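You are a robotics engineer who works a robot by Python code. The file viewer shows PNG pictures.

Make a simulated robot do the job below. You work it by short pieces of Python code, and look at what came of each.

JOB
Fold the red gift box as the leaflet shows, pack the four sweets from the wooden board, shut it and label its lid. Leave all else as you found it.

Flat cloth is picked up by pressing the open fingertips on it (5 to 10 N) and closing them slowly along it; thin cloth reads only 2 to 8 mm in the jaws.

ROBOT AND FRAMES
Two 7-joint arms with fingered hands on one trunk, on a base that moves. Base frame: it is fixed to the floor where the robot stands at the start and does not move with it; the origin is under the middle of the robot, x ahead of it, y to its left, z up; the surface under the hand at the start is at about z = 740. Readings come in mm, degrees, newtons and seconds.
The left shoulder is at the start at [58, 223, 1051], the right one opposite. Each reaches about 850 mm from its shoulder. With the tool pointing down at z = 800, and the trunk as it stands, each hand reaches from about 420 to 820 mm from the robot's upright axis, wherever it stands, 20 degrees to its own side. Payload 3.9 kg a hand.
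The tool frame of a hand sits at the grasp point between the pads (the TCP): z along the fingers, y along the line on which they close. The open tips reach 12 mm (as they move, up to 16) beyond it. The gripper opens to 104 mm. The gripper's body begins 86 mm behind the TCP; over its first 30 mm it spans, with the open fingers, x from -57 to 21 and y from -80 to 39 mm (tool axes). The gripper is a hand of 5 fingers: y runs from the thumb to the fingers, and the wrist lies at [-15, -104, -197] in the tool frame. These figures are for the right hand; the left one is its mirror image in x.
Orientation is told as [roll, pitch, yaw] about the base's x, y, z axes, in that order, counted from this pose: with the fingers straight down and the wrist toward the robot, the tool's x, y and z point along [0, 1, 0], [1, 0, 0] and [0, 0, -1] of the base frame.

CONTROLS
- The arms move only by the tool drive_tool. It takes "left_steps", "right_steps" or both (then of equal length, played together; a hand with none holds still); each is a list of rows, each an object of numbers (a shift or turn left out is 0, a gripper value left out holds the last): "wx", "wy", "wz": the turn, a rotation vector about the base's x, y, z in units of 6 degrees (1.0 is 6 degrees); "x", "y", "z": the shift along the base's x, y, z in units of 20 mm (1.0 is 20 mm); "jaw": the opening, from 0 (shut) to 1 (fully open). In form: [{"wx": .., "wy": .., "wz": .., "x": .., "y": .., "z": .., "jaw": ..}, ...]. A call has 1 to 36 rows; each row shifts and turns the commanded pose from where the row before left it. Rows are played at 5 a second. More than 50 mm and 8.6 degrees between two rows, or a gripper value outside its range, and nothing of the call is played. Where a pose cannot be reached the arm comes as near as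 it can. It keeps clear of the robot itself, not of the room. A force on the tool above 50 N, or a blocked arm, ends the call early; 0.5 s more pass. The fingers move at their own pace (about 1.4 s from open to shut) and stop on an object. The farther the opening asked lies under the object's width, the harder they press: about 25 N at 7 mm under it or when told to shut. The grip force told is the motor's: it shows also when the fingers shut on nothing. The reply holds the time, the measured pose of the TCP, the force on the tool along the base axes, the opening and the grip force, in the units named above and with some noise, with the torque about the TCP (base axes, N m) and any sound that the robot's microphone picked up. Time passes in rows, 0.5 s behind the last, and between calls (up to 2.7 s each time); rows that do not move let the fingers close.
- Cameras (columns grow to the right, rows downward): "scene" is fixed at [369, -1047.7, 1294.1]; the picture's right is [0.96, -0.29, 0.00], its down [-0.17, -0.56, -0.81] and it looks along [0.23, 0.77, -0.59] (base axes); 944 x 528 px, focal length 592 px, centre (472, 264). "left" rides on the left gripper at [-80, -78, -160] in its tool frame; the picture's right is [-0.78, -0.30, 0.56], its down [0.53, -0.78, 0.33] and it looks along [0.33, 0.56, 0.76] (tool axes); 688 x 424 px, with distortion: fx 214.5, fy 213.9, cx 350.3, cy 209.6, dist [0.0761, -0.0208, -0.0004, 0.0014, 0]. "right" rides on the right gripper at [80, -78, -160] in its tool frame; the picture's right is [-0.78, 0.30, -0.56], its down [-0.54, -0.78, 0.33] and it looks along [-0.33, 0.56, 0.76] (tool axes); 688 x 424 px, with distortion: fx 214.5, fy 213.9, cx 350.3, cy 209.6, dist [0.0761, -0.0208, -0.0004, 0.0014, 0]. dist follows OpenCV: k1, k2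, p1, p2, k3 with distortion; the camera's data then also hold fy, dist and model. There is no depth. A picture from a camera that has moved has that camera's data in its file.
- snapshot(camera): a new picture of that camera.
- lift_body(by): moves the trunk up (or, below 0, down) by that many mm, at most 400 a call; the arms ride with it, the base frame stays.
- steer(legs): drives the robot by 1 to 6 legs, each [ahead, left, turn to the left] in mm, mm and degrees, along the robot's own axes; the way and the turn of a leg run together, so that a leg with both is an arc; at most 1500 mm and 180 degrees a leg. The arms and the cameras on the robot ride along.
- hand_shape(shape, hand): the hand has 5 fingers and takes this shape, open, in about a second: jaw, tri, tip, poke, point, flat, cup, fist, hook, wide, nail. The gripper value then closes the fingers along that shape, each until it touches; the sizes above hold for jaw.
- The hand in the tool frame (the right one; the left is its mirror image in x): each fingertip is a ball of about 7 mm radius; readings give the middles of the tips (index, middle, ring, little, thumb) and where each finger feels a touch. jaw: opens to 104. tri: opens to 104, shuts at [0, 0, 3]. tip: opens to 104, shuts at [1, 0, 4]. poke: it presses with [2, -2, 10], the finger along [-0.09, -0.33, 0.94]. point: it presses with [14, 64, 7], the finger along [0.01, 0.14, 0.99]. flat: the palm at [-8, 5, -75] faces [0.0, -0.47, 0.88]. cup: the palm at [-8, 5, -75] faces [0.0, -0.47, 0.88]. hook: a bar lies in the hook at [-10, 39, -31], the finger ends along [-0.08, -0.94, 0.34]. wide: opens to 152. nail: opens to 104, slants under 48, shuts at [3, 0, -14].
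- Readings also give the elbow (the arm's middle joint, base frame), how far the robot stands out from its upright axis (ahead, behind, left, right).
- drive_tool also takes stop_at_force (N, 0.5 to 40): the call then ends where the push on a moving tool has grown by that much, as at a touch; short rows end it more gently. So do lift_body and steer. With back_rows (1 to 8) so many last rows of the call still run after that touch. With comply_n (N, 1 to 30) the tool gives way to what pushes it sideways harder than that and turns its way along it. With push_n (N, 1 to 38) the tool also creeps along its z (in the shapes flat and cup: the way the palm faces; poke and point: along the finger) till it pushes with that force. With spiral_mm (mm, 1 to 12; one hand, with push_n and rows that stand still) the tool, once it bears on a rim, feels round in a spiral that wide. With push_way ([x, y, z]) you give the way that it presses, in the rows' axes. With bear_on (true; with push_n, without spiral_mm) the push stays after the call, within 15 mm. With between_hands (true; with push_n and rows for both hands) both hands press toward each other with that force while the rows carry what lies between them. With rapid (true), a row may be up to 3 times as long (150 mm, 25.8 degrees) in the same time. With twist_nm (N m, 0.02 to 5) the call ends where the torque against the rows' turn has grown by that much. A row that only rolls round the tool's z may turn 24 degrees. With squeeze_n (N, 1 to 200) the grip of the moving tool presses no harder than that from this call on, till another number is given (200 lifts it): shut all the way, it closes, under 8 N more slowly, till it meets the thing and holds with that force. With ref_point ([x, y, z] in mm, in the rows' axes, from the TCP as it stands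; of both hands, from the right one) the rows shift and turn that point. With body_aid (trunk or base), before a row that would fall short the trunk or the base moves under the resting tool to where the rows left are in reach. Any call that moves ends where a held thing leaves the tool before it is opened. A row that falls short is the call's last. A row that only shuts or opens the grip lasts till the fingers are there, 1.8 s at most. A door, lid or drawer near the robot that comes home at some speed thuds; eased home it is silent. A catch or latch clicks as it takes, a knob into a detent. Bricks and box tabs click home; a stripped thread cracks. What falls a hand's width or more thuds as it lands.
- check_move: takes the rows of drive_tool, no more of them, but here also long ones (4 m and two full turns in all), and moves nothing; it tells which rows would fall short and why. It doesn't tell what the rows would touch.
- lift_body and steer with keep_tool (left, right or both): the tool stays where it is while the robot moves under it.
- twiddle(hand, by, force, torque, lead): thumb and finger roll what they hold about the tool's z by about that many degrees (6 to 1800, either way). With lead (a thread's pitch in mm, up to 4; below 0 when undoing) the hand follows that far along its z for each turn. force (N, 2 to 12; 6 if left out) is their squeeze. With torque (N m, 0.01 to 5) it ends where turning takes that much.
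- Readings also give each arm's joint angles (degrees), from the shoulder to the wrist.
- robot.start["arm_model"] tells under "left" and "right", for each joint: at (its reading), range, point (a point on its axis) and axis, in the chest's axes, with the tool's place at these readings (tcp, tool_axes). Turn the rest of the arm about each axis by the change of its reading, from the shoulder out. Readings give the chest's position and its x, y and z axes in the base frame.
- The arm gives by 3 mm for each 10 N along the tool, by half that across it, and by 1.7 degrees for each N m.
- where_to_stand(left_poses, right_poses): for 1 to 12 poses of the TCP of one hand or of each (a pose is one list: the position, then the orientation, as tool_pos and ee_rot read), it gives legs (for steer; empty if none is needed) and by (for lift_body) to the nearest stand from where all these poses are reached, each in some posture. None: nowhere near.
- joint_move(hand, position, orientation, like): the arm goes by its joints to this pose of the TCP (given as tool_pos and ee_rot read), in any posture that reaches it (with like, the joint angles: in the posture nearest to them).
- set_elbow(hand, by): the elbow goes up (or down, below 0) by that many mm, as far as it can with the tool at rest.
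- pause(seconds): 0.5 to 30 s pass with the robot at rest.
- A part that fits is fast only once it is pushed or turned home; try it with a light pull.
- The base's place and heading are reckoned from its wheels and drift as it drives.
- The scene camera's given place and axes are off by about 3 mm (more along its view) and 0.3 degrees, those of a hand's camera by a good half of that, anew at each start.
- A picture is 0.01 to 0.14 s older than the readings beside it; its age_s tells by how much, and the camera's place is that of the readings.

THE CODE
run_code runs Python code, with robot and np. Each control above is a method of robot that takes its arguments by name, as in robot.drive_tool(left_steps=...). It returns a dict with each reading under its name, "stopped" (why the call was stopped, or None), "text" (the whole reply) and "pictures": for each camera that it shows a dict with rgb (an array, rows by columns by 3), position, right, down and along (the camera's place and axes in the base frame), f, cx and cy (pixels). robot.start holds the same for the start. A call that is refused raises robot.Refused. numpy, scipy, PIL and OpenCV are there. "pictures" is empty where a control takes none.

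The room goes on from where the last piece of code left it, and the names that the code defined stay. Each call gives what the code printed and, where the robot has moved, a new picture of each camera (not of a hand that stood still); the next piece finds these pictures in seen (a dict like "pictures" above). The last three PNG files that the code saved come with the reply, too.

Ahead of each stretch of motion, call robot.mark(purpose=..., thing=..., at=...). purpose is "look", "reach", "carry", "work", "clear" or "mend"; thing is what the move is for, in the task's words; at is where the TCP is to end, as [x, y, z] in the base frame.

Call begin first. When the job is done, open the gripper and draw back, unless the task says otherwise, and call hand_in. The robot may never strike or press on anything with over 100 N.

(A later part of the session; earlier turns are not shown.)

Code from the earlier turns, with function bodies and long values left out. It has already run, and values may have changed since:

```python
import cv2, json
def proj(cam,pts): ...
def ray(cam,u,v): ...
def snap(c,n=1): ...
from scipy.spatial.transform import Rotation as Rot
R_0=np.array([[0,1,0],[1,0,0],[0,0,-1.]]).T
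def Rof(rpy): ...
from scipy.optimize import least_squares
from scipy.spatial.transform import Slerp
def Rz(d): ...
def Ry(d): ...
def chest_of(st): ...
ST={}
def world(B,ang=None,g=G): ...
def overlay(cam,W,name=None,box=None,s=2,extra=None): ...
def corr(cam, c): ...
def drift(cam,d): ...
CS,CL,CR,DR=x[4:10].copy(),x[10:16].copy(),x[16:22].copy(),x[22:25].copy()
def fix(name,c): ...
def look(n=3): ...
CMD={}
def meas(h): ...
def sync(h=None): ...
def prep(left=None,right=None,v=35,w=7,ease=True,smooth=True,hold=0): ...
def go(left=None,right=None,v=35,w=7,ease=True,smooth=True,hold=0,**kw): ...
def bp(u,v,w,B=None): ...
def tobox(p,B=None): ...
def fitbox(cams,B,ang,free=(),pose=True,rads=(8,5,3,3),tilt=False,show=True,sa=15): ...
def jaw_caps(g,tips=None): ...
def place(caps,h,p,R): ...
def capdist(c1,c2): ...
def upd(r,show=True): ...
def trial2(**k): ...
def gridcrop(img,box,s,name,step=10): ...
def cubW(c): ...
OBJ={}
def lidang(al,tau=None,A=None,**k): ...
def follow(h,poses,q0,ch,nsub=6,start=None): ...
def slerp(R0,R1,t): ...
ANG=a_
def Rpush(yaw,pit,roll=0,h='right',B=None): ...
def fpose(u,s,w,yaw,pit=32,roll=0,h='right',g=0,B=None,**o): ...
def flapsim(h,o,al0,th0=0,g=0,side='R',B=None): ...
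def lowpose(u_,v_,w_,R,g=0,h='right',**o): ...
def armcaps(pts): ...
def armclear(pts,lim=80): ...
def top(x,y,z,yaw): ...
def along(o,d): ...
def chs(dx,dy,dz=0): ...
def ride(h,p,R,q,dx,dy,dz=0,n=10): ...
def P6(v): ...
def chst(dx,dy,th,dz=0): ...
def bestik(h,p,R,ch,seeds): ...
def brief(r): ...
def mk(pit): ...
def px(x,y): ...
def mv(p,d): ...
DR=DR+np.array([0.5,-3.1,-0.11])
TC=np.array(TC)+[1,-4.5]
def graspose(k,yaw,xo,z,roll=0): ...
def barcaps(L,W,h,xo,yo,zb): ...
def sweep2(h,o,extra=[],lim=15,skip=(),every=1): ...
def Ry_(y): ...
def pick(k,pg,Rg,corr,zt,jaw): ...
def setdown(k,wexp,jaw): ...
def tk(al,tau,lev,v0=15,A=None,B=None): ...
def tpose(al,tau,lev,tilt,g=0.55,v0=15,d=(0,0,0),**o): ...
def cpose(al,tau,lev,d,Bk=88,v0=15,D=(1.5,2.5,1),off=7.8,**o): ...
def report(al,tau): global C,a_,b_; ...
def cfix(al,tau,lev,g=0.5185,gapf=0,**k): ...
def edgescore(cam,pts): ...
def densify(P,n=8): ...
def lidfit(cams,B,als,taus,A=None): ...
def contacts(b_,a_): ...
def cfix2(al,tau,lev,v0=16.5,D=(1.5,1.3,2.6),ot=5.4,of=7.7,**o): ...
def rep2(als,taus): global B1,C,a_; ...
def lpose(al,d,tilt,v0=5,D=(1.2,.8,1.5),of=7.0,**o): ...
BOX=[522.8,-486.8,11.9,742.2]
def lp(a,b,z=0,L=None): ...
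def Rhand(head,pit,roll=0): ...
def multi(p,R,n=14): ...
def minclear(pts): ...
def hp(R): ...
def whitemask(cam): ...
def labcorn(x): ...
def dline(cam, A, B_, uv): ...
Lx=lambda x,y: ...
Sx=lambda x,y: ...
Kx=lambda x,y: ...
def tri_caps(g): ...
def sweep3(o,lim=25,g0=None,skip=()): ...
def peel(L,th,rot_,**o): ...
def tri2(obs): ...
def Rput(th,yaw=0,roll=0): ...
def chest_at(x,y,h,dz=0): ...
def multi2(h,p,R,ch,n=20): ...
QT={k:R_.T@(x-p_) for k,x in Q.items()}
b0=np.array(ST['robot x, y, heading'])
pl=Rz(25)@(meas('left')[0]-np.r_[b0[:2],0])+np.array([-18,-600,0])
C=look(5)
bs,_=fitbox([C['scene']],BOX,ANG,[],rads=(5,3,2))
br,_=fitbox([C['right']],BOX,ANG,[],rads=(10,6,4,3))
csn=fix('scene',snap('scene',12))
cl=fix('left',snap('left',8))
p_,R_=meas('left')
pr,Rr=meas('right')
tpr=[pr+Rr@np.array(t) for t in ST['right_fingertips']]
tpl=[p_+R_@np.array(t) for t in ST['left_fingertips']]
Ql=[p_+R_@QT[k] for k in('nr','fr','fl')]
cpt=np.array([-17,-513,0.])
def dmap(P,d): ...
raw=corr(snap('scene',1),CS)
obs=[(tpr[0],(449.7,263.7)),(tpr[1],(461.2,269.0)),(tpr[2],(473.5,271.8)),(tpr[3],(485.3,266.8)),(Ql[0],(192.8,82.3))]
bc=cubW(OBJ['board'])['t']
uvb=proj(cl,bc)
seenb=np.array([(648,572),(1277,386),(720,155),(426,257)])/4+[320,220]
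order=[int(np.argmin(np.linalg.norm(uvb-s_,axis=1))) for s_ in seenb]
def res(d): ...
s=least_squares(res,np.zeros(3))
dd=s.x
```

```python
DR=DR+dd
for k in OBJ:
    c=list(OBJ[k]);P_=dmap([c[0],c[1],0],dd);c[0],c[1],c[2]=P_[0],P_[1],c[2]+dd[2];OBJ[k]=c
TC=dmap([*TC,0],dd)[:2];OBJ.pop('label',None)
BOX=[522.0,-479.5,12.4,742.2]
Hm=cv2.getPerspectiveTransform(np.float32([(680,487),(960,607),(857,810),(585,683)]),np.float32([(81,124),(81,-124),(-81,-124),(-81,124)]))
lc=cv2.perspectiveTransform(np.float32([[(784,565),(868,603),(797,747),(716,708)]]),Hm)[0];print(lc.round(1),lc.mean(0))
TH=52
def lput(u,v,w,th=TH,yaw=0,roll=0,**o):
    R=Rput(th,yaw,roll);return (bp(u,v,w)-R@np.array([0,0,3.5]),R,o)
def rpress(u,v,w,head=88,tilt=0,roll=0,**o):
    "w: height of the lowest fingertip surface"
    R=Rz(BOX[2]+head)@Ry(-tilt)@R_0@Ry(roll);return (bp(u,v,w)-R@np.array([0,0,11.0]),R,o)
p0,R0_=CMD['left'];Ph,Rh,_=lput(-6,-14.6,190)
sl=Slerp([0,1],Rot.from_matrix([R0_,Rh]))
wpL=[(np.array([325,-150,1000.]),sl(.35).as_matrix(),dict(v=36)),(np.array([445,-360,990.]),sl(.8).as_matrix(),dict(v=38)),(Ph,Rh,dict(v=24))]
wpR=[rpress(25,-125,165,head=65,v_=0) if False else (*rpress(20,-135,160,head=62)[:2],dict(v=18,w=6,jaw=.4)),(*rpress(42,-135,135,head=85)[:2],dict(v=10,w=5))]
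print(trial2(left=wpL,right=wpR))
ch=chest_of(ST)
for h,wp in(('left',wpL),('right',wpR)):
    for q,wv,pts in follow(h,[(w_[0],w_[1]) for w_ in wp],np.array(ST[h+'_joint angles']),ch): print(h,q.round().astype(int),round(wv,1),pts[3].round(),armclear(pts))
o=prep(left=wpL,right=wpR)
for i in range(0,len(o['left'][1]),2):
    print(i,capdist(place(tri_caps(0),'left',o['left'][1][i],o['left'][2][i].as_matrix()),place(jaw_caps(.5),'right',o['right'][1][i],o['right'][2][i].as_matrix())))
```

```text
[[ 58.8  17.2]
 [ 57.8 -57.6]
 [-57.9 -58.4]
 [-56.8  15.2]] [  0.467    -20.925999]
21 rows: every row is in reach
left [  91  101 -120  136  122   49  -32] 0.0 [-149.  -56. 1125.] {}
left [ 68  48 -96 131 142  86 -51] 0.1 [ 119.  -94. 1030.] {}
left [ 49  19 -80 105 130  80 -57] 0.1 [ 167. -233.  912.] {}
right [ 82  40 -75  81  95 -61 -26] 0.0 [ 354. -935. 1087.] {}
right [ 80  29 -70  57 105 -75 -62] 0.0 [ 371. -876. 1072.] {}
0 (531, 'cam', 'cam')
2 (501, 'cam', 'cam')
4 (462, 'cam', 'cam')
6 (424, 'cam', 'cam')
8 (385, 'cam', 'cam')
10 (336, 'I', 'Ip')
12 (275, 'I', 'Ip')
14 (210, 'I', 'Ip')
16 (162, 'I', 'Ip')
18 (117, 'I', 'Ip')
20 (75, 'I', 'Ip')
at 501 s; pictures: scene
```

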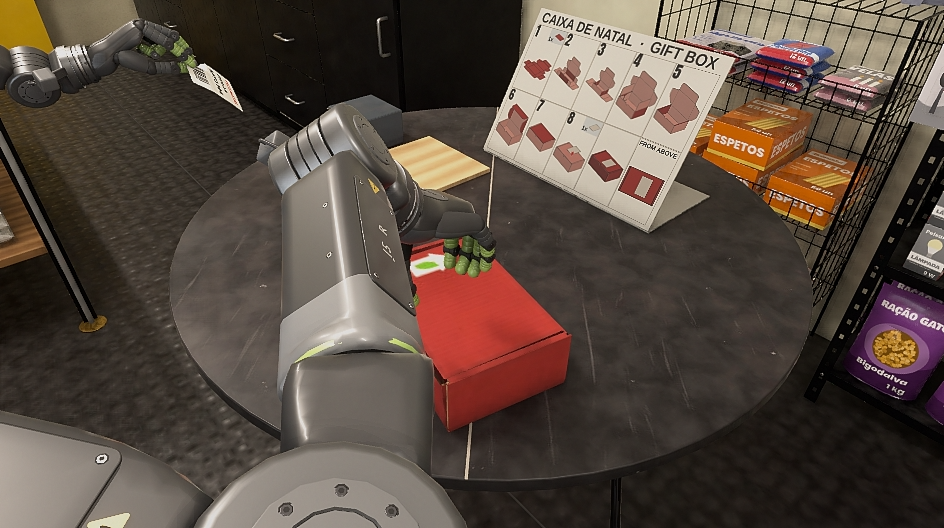

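```python
VL=-21+5.4
Ph,Rh,_=lput(-6,VL,190)
wpL=[(np.array([350,-130,1000.]),sl(.35).as_matrix(),dict(v=38)),(np.array([468,-350,990.]),sl(.8).as_matrix(),dict(v=38)),(Ph,Rh,dict(v=24))]
wpR=[(*rpress(45,-110,160,head=58)[:2],dict(v=18,w=6,jaw=.4)),(*rpress(105,-118,138,head=82)[:2],dict(v=12,w=5))]
t_=trial2(left=wpL,right=wpR);print(t_)
for h,wp in(('left',wpL),('right',wpR)):
    for q,wv,pts in follow(h,[(w_[0],w_[1]) for w_ in wp],np.array(ST[h+'_joint angles']),ch): print(h,q.round().astype(int),round(wv,1),pts[3].round(),armclear(pts))
if 'every row' in t_:
    robot.mark(purpose='carry',thing='label',at=[float(x) for x in Ph])
    r=go(left=wpL,right=wpR,hold=2)
    print(ST['left_elbow'],ST['right_elbow'],ST['chest position'])
    C=look(5);p_,R_=meas('left');Ql=np.array([p_+R_@QT[k] for k in('nr','fr','fl')])
    TGT=np.array([bp(u,v,80) for u,v in((-58,-61),(59,-61),(59,19),(-58,19))])
    Wl={'l':Ql,'t':TGT,'lid':world(BOX,ANG)['lid']}
    overlay(C['right'],Wl,'c1.png');overlay(C['left'],Wl,'c2.png')
```

```text
21 rows: every row is in reach
left [  91   98 -118  131  123   47  -29] 0.0 [-130.  -50. 1125.] {}
left [ 70  48 -96 127 144  83 -49] 0.1 [ 123.  -93. 1037.] {}
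left [ 49  19 -80 105 130  80 -56] 0.1 [ 169. -233.  914.] {}
right [ 83  34 -75  75  92 -60 -22] 0.0 [ 366. -905. 1087.] {}
right [ 86   9 -68  19 104 -80 -77] 0.2 [ 383. -764. 1100.] {}
t 506.0 stopped: None
  left [516.9, -498.0, 935.0] [-58.1, -46.2, 55.4] F [-0.2, 0.8, 0.1] M [-0.02, 0.02, 0.02] gap 0.0 8.3 q [67, 19, -100, 106, 142, 93, -44]
  right [651.8, -576.2, 890.9] [0.5, -0.1, 94.2] F [-0.1, 0.0, -0.6] M [-0.01, 0.01, -0.01] gap 41.4 0.0 q [86, 10, -69, 21, 105, -80, -76]
  > left_mean force: [0.04, 0.09, 0.09]
  > left_touch: [[-5.5, -1.1, 2.6], [6.7, 1.0, 6.9], -, -, [-0.6, -0.4, 3.7]]
  > right_mean force: [0.22, -0.39, -0.05]
   left rows 23 off [ 0.6 -2.6  0.7] 0.4
   right rows 23 off [ 1.9 -4.  -1.1] 0.5
[223.5, -223.3, 987.5] [386.7, -777.1, 1097.6] [-23.0, -594.0, 1136.6]
c1.png box (92, 24, 363, 270) scale 4.472
c2.png box (130, 228, 520, 424) scale 3.59
at 506 s; pictures: scene, right, left, c1.png, c2.png
```

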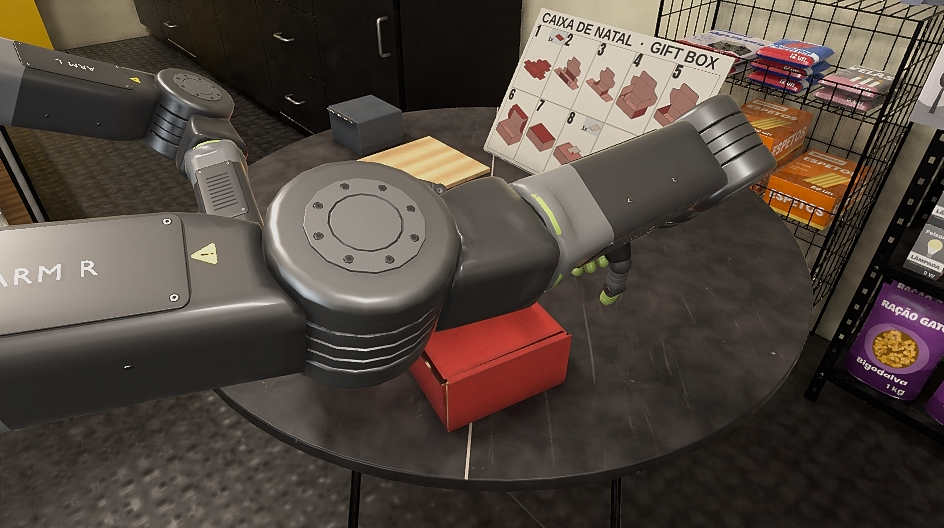

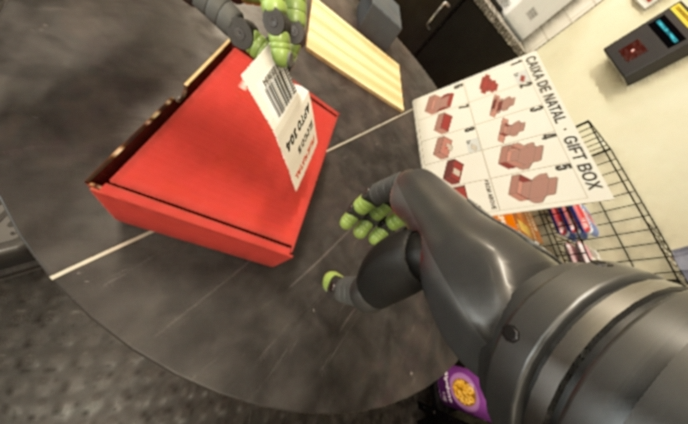

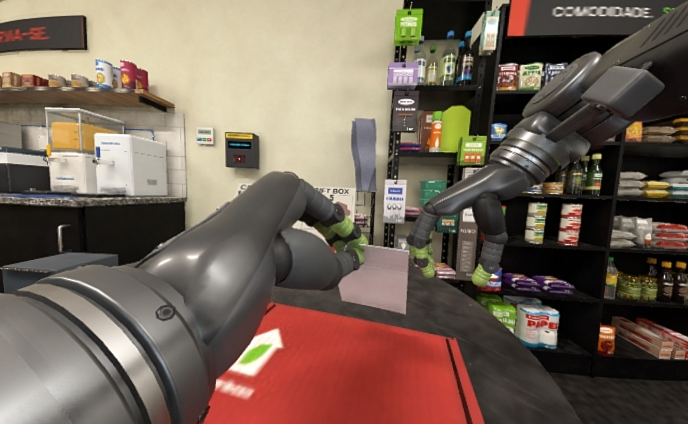

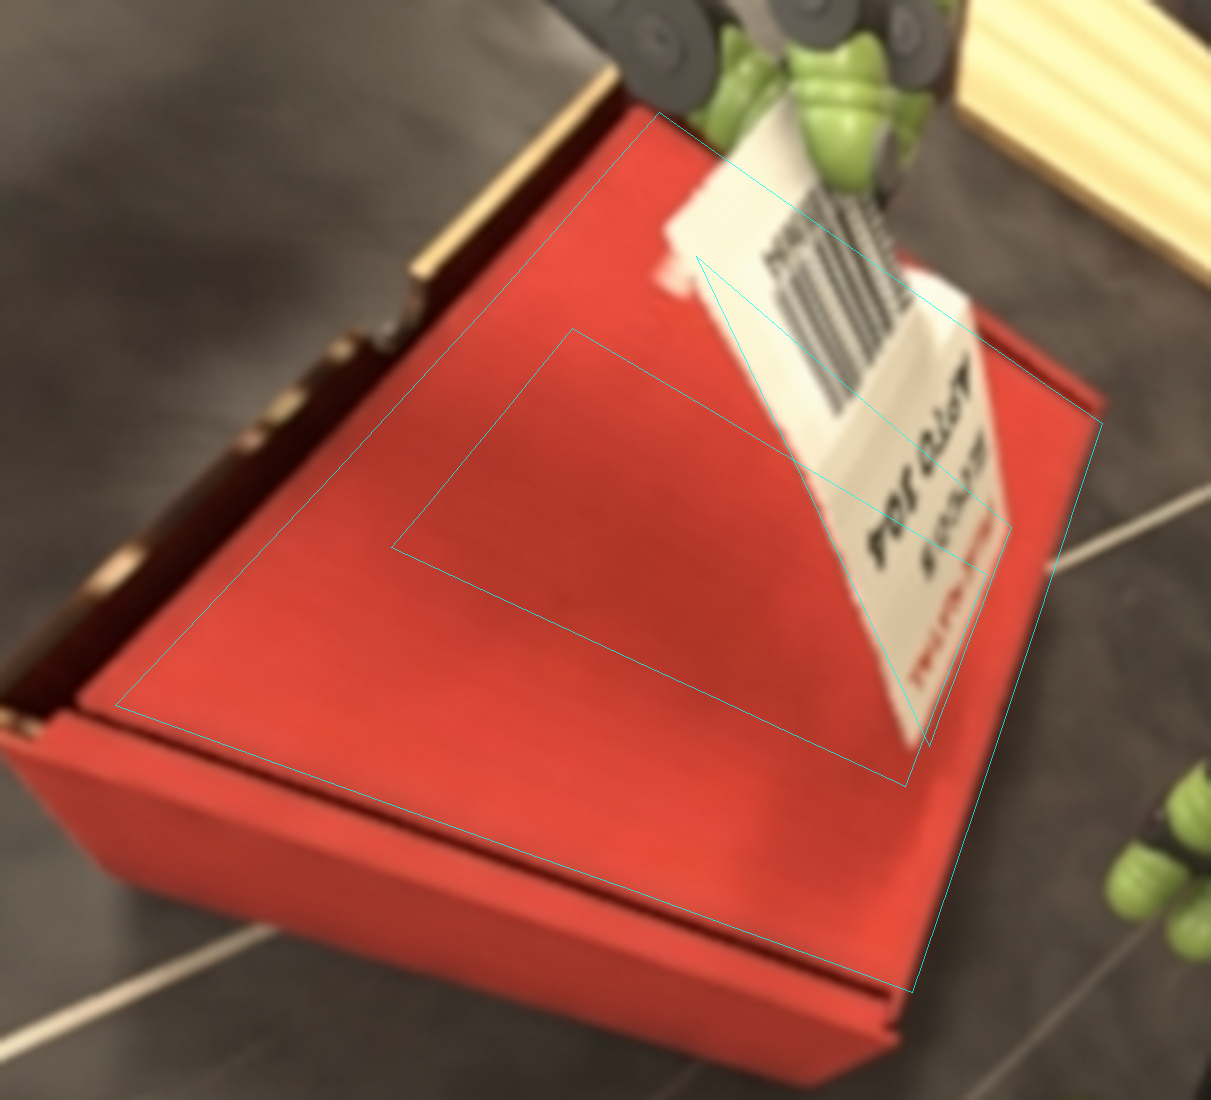

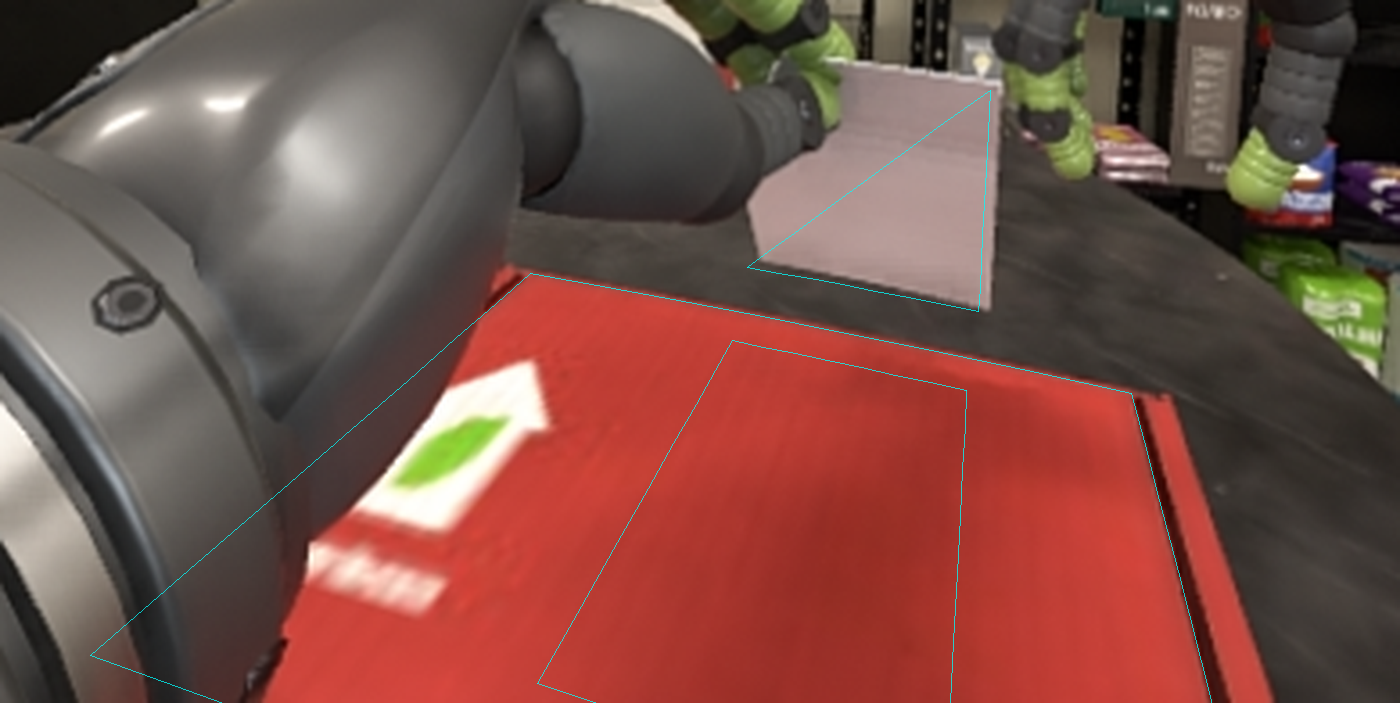

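```python
cr,cl=C['right'],C['left']
br,_=fitbox([cr],BOX,ANG,[],rads=(10,6,4,3));bl_,_=fitbox([cl],BOX,ANG,[],rads=(6,4,3))
def regcam(c,bf):
    o={k:v for k,v in c.items() if k!='gr'};R=Rz(BOX[2]-bf[2]);o['position']=R@(c['position']-np.array([bf[0],bf[1],0]))+np.array([BOX[0],BOX[1],0])
    for k in('right','down','along'): o[k]=R@c[k]
    return o
cr2,cl2=regcam(cr,br),regcam(cl,bl_)
Rx_=lambda x,y:(92+x/4.472,24+y/4.472);Lx=lambda x,y:(130+x/3.59,228+y/3.59)
pts={'nr':(Rx_(662,230),Lx(1002,81)),'fr':(Rx_(911,750),Lx(990,309)),'fl':(Rx_(1010,527),Lx(760,260))}
for nm,(a,b) in(('raw',(cr,cl)),('reg',(cr2,cl2))):
    for k,(ua,ub) in pts.items():
        x,e=tri2([(a,ua),(b,ub)]);print(nm,k,tobox(x).round(1),round(e,1))
print('model',[tobox(q).round(1).tolist() for q in Ql],'pinch',tobox(p_+R_@np.array([0,0,3.5])).round(1))
Wl={'t':TGT,**{k:v for k,v in world(BOX,ANG).items() if k in('lid','oR','sR','F','sL')}}
overlay(cr2,Wl,'c1.png');overlay(cl2,Wl,'c2.png')
```

```text
fit [ 520.9 -483.2   12.5  742.2    0.     0. ] {} n [202] res 0.27
fit [ 523.2 -480.2   12.4  742.2    0.     0. ] {} n [100] res 0.02
raw nr [-18.6 -66.2 200.9] 0.4
raw fr [ 51.6 -67.6 111.5] 0.7
raw fl [ 54.2   8.7 112.9] 0.1
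reg nr [-16.9 -64.4 201.3] 1.0
reg fr [ 52.9 -65.7 111. ] 0.3
reg fl [ 55.8  11.1 112.3] 0.8
model [[-14.8, -63.7, 197.9], [55.6, -63.6, 108.4], [55.5, 13.2, 108.9]] pinch [ -6.  -18.2 190.7]
c1.png box (59, 13, 362, 292) scale 3.943
c2.png box (107, 277, 550, 424) scale 3.16
at 506 s; pictures: c1.png, c2.png
```

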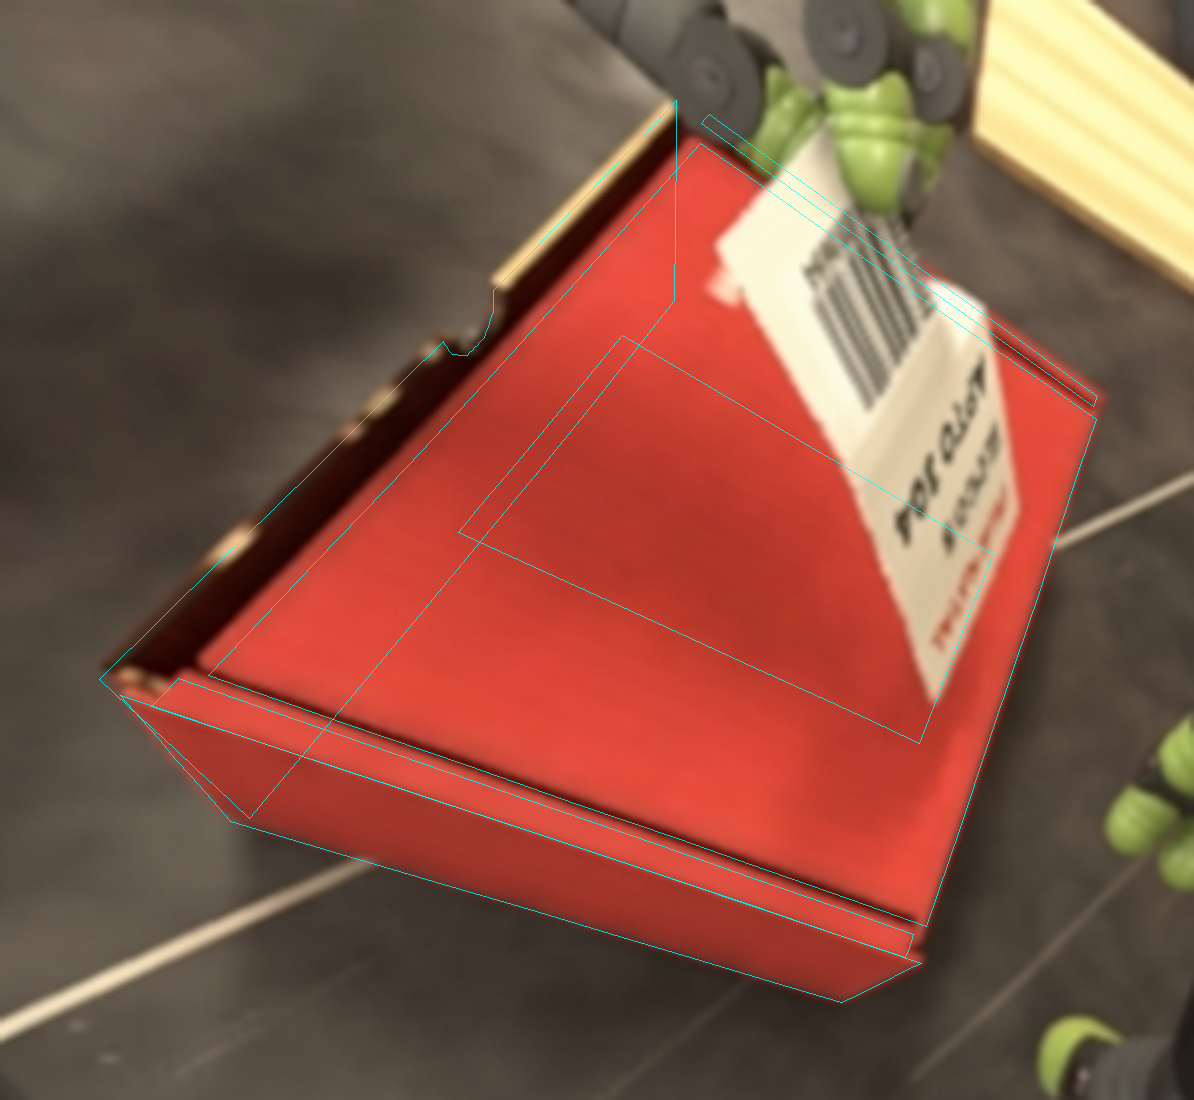

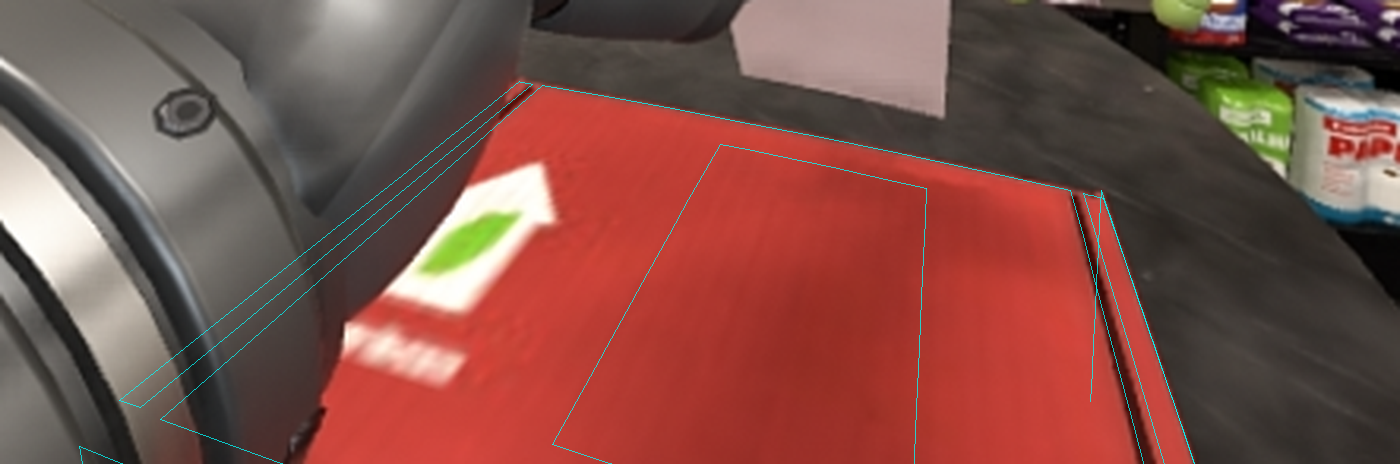

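```python
Vp=-13.7+2.6
kk=[(-2.8,166,52,dict(v=10)),(-4.5,157.5,52,dict(v=6)),(-23,141.5,53,dict(v=8)),(-34,122.5,55,dict(v=8)),(-38.5,103.5,56,dict(v=7))]
wpL=[(*lput(u,Vp,w_,th,yaw=1.7,roll=-1)[:2],o) for u,w_,th,o in kk]
print(trial2(left=wpL),hp(wpL[-1][1]))
sweep3(prep(left=wpL),25,0)
for q,wv,pts in follow('left',[(w_[0],w_[1]) for w_ in wpL],np.array(ST['left_joint angles']),chest_of(ST)): print(q.round().astype(int),round(wv,1),pts[3].round(),armclear(pts))
```

```text
14 rows: every row is in reach (np.float64(20.0), np.float64(25.0), np.float64(-37.0))
11 [488, -497, 864] 0 {'F': (24, 'Tb')}
12 [486, -498, 858] 0 {'F': (19, 'Tb'), 'lid': (22, 'T'), 'tuck': (24, 'T')}
13 [485, -498, 852] 0 {'F': (14, 'Tb'), 'lid': (16, 'T'), 'tuck': (18, 'T')}
14 [484, -498, 848] 0 {'F': (11, 'Tb'), 'lid': (12, 'T'), 'tuck': (14, 'T')}
[ 46  17 -79 101 126  80 -54] 0.2 [ 160. -243.  898.] {}
[ 37  15 -70 100 120  73 -58] 0.0 [ 127. -263.  867.] {'table': (71, 'upper')}
[ 29  14 -65 102 115  69 -60] 0.0 [  95. -278.  845.] {'table': (55, 'upper')}
[ 24  12 -61 102 112  65 -61] 0.0 [  71. -291.  832.] {'table': (55, 'upper')}
[ 20  11 -59 100 109  63 -60] 0.0 [  55. -301.  824.] {'table': (51, 'fore')}
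at 506 s; pictures: scene
```

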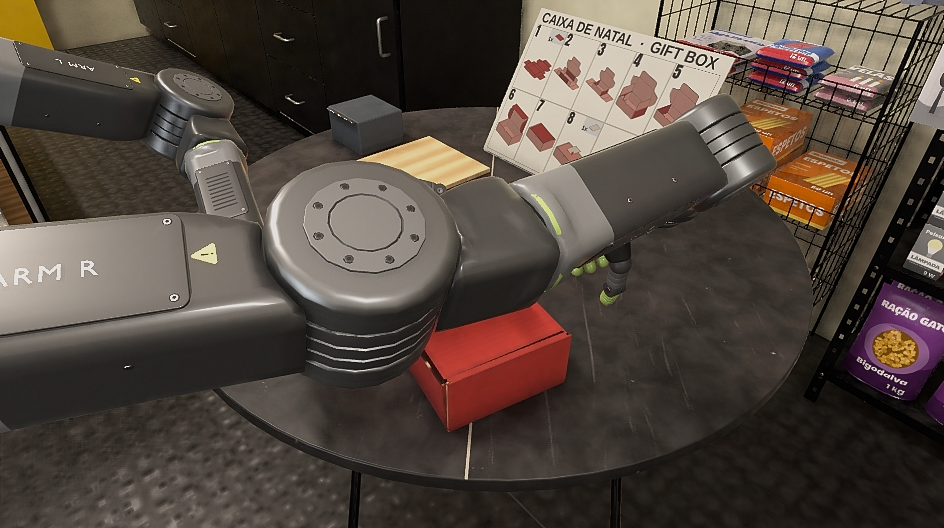

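```python
def totool(c,p,R):
    o={k:v for k,v in c.items() if k!='gr'};o['position']=R.T@(c['position']-p)
    for k in('right','down','along'): o[k]=R.T@c[k]
    return o
sA=totool(drift(raw,DR-dd),np.array([452.8,170.3,895.3]),Rof([-19.7,-58.6,2.2]))
sB=totool(drift(raw,DR),np.array([200.3,49.7,973.9]),Rof([-20.3,-58.2,27.9]))
# right camera, shifted so that it agrees with the left hand's own frame
rC=totool(cr2,p_+np.array([-1.2,.7,0]),R_);lC=totool(cl,p_,R_)
gridcrop(cr['rgb'],(260,50,330,130),14,'c1.png',step=5)
g=np.clip((cl['rgb'].astype(float)-60)*2.2,0,255).astype(np.uint8);gridcrop(g,(310,220,420,320),10,'c2.png',step=5)
views=[(sA,(353.5,72.8),(346,75.6)),(sB,(204.5,63.3),(197,65.5)),(rC,Rx_(968,298),Rx_(905,265))]
K,e=tri2([(c,a) for c,a,b in views]);print('kink',K.round(1),e)
N=[np.cross(ray(c,*a),ray(c,*b)) for c,a,b in views];N=np.array([n/np.linalg.norm(n) for n in N]);u_,s_,vt=np.linalg.svd(N);print(s_,vt[-1].round(2))
print('kink in box',tobox(p_+R_@K).round(1),'edge dir in box',(Rz(BOX[2]).T@R_@vt[-1]).round(2))
```

```text
kink [51.9  8.  25.2] 0.94428665478722
[1.72470418 0.14083951 0.0745635 ] [-0.97 -0.13 -0.23]
kink in box [ 21.3  19.4 158.1] edge dir in box [-0.34 -0.75  0.56]
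at 506 s; pictures: c1.png, c2.png
```

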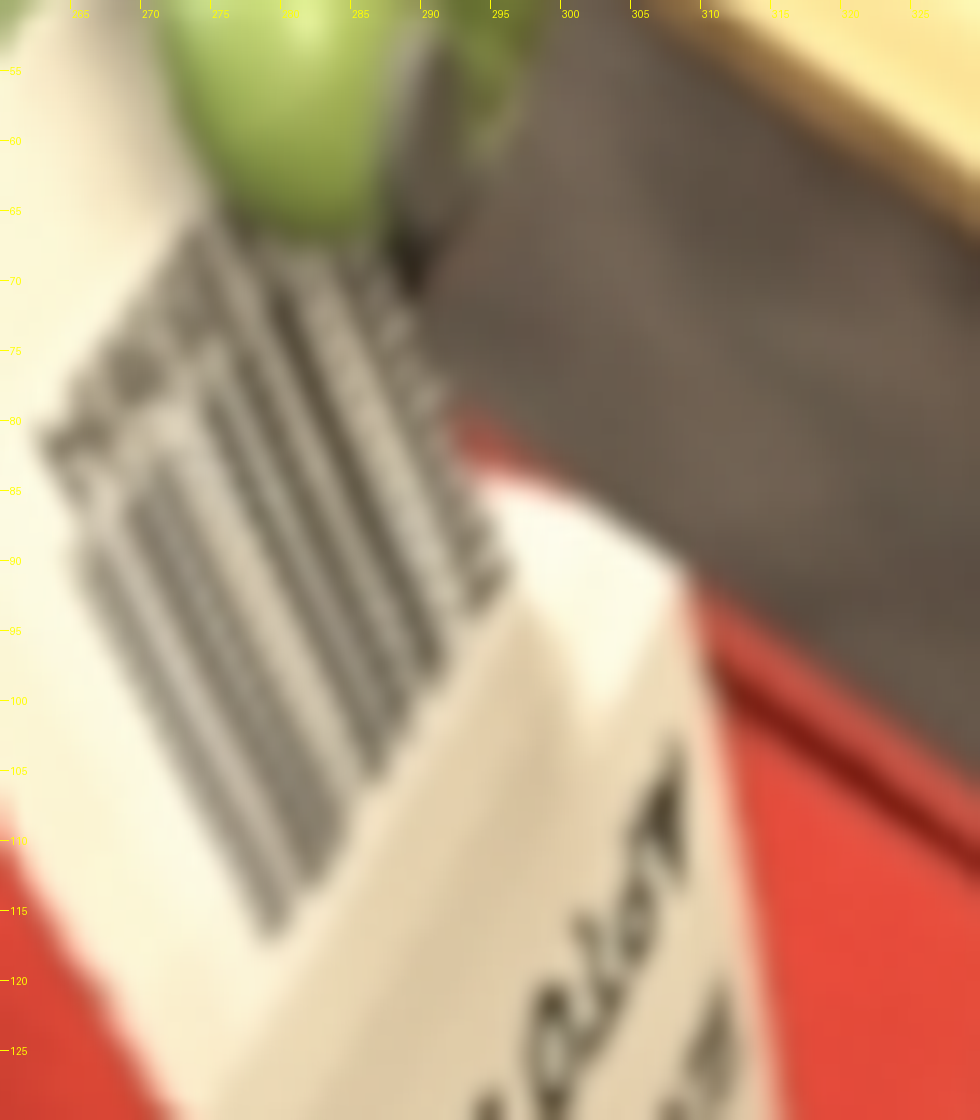

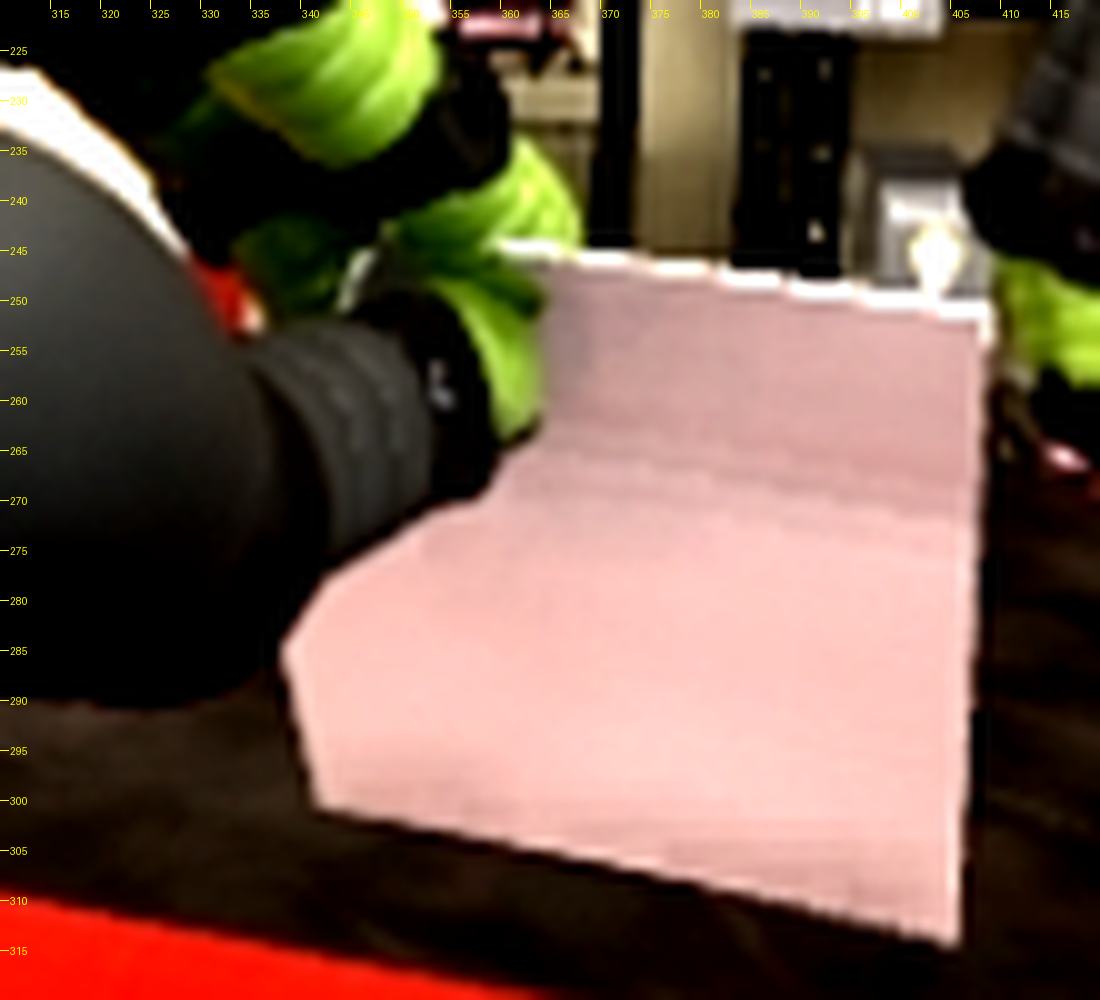

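```python
nl=np.cross(ray(lC,348,244.5),ray(lC,344,251));nl/=np.linalg.norm(nl)
Ne=np.array([0,0,3.5])-11.4*np.array([0.45,-.05,.89])
def res(X): return np.r_[(N@(X-K))*.5,(X-lC['position'])@nl*.5,np.linalg.norm(X-K)-54,np.linalg.norm(X-Ne)-31]
for X0 in([20,-20,-20],[20,20,-20],[10,-30,10],[30,0,-20]):
    s=least_squares(res,np.array(X0,float));print(s.x.round(1),s.fun.round(1),'rel pinch in box',(Rz(BOX[2]).T@R_@(s.x-[0,0,3.5])).round(1),proj(lC,s.x).round())
```

```text
[ 19.9 -18.   -9. ] [ 2.9 -1.1  0.8 -2.6 -0.4  0.3] rel pinch in box [-18.1  12.  -20.1] [333. 280.]
[ 19.9 -18.   -9. ] [ 2.9 -1.1  0.8 -2.6 -0.4  0.3] rel pinch in box [-18.1  12.  -20.1] [333. 280.]
[ 19.9 -18.   -9. ] [ 2.9 -1.1  0.8 -2.6 -0.4  0.3] rel pinch in box [-18.1  12.  -20.1] [333. 280.]
[ 19.9 -18.   -9. ] [ 2.9 -1.1  0.8 -2.6 -0.4  0.3] rel pinch in box [-18.1  12.  -20.1] [333. 280.]
at 506 s; pictures: none, as the robot has not moved
```

```python
kk=[(-2.8,166,52,dict(v=10)),(-4.5,157.5,52,dict(v=6)),(-23,141.5,52,dict(v=8)),(-32,126,52,dict(v=8)),(-37,111.5,52,dict(v=7))]
wpL=[(*lput(u,Vp,w_,th,yaw=1.7,roll=-1)[:2],o) for u,w_,th,o in kk]
t_=trial2(left=wpL);print(t_);sweep3(prep(left=wpL),20,0)
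if 'every row' in t_:
    robot.mark(purpose='carry',thing='label',at=[float(x) for x in wpL[-1][0]])
    r=go(left=wpL);print(ST['left_elbow'])
    C=look(5);cr2=regcam(C['right'],br);cl2=regcam(C['left'],bl_)
    TGT=np.array([bp(u,v,79.5) for u,v in((-56.5,-59.5),(57.5,-59.5),(57.5,17.5),(-56.5,17.5))])
    Wl={'t':TGT,'lid':world(BOX,ANG)['lid']}
    overlay(cr2,Wl,'c1.png');overlay(cl2,Wl,'c2.png',box=(280,190,500,340),s=6)
```

```text
13 rows: every row is in reach
12 [486, -498, 860] 0 {'F': (17, 'Tb')}
13 [485, -498, 856] 0 {'F': (14, 'Tb'), 'lid': (20, 'T'), 'tuck': (20, 'T')}
t 509.0 stopped: None
  left [484.5, -500.6, 857.7] [-58.7, -45.6, 58.2] F [-0.2, 0.1, 0.4] M [0.03, 0.0, 0.0] gap 0.0 8.3 q [56, 17, -102, 99, 132, 96, -40]
  right [651.3, -575.8, 891.1] [0.5, -0.1, 94.2] F [-0.1, -0.2, -0.4] M [-0.03, -0.01, -0.05] gap 41.4 0.0 q [86, 10, -69, 21, 105, -80, -76]
  > left_touch: [[-5.5, -0.7, 2.2], [6.0, 1.1, 7.0], -, -, [-0.9, -0.3, 3.4]]
   left rows 13 off [-0.5 -2.8  1.9] 0.3
[192.3, -244.5, 932.2]
c1.png box (87, 24, 362, 273) scale 4.418
c2.png box (280, 190, 500, 340) scale 6
at 509 s; pictures: scene, left, c1.png, c2.png
```

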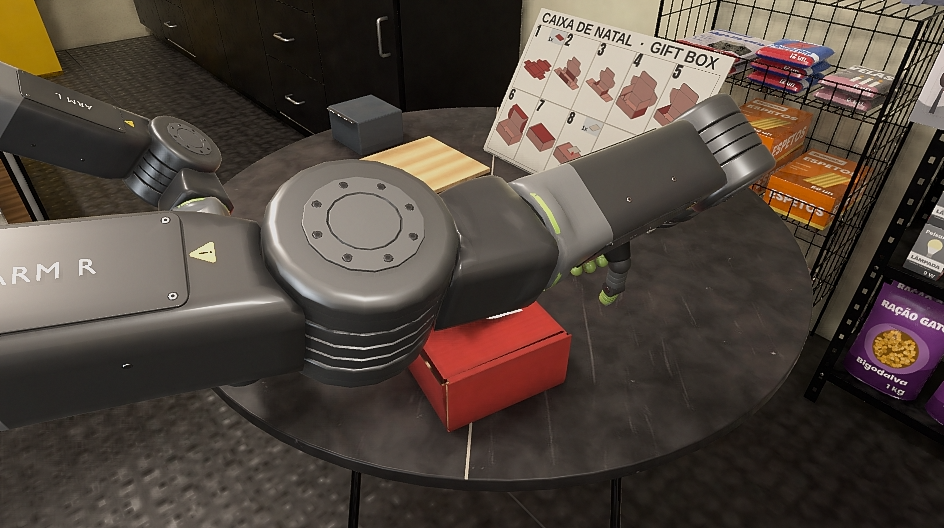

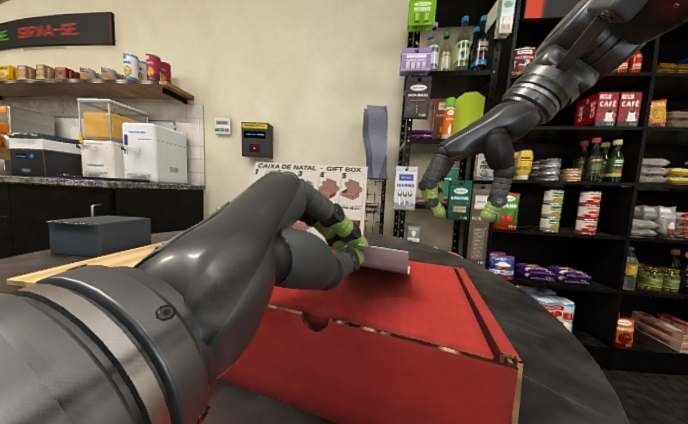

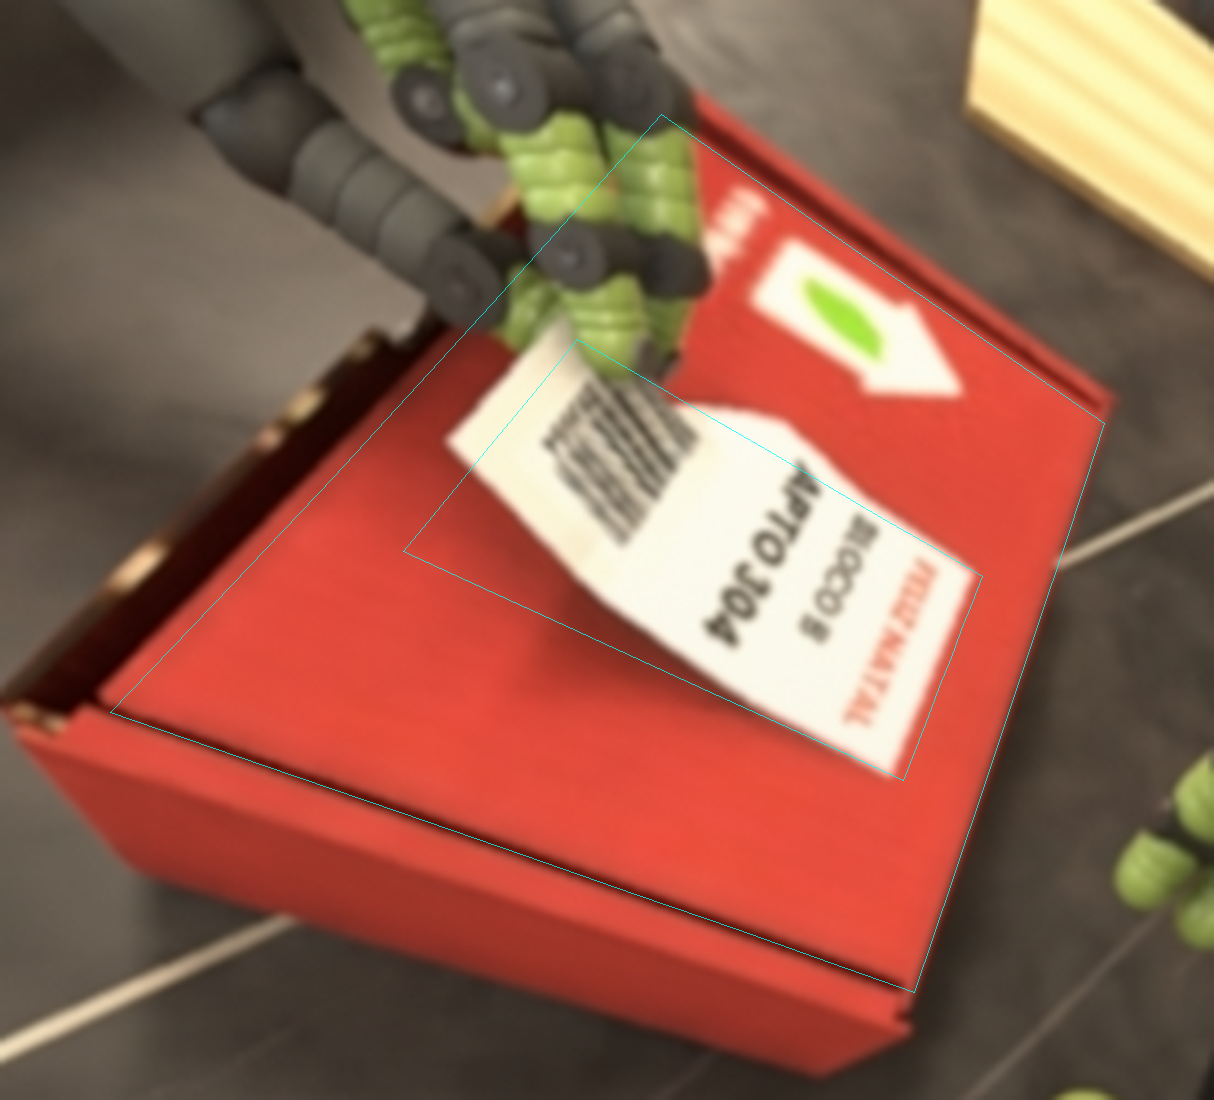

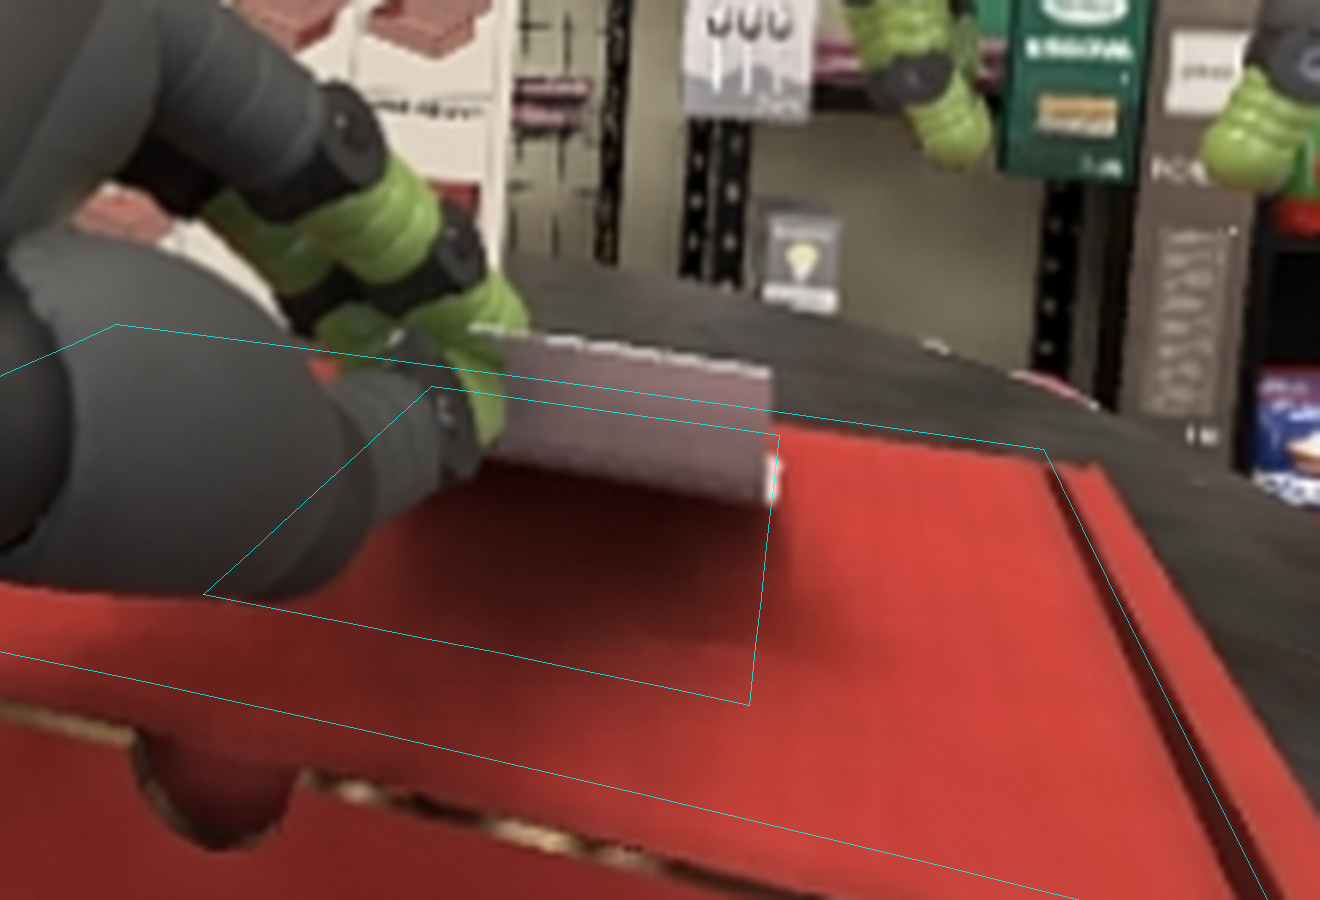

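```python
wpR=[(*rpress(58,-55,116,head=87)[:2],dict(v=16,w=4)),(*rpress(37,-19,95,head=90,tilt=.5)[:2],dict(v=12))]
fin=(*rpress(36,-19,76,head=90,tilt=.5)[:2],dict(v=3))
t_=trial2(right=wpR+[fin]);print(t_)
o=prep(right=wpR+[fin]);cL=place(tri_caps(0),'left',*meas('left'))
print([capdist(cL,place(jaw_caps(.4),'right',o['right'][1][i],o['right'][2][i].as_matrix())) for i in range(0,len(o['right'][1]),3)])
if 'every row' in t_:
    robot.mark(purpose='reach',thing='label',at=[float(x) for x in fin[0]])
    r=go(right=wpR)
    robot.mark(purpose='work',thing='label',at=[float(x) for x in fin[0]])
    r=go(right=[fin],stop_at_force=3.5,ease=False)
    pr,Rr=meas('right');print([tobox(pr+Rr@np.array(t)).round(1).tolist() for t in ST['right_fingertips']])
    C=look(3);overlay(C['right'],Wl,'c1.png');overlay(regcam(C['left'],bl_),Wl,'c2.png',box=(280,190,500,340),s=6)
```

```text
17 rows: every row is in reach
[(140, 'I', 'I'), (106, 'I', 'I'), (72, 'I', 'I'), (53, 'M', 'I'), (48, 'Mp', 'Ip'), (47, 'M', 'Ip')]
t 511.5 stopped: None
  left [484.4, -500.4, 857.7] [-58.5, -45.6, 58.1] F [-0.7, -0.7, -1.2] M [-0.03, -0.02, 0.0] gap 0.0 8.5 q [56, 17, -102, 99, 132, 96, -40]
  right [561.9, -494.1, 848.4] [0.2, -0.5, 102.3] F [1.1, -0.7, 0.2] M [-0.01, -0.01, 0.0] gap 41.4 0.1 q [78, 15, -73, 52, 102, -70, -61]
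  > left_touch: [[-5.8, -1.4, 2.2], [6.3, 1.0, 7.0], -, -, [-0.9, 0.2, 4.7]]
   right rows 10 off [-0.3 -3.9 -0.6] 0.2
t 513.7 stopped: stopped in row 7 (right hand): the force on the tool changed by as much as was asked; the commanded pose now lies on the row's line, as far along as the tool got
  left [484.4, -500.4, 857.6] [-58.5, -45.6, 58.1] F [0.9, -0.6, -1.2] M [0.01, 0.03, -0.01] gap 0.0 8.6 q [56, 17, -102, 99, 132, 96, -40]
  right [562.2, -492.1, 831.9] [0.2, -0.5, 102.3] F [0.2, -0.4, 0.8] M [-0.07, -0.01, 0.02] gap 42.2 0.1 q [76, 14, -73, 50, 101, -69, -63]
  > left_touch: [[-6.5, -1.0, 1.9], [6.4, 0.6, 7.9], -, -, [-0.1, -0.2, 3.8]]
  > right_touch: [-, -, -, -, [4.2, -32.3, 11.4]]
  > stopped in row 7 (right hand): the force on the tool changed by as much as was asked; the commanded pose now lies on the row's line, as far along as the tool got
   right rows 7 off [ 0.9 -1.7  1.9] 0.2
[[30.6, 6.8, 85.7], [46.8, 6.7, 85.9], [64.6, 7.1, 87.6], [79.5, 9.5, 102.5], [35.8, -49.6, 85.3]]
c1.png box (82, 72, 422, 411) scale 3.245
c2.png box (280, 190, 500, 340) scale 6
at 514 s; pictures: scene, right, c1.png, c2.png
```

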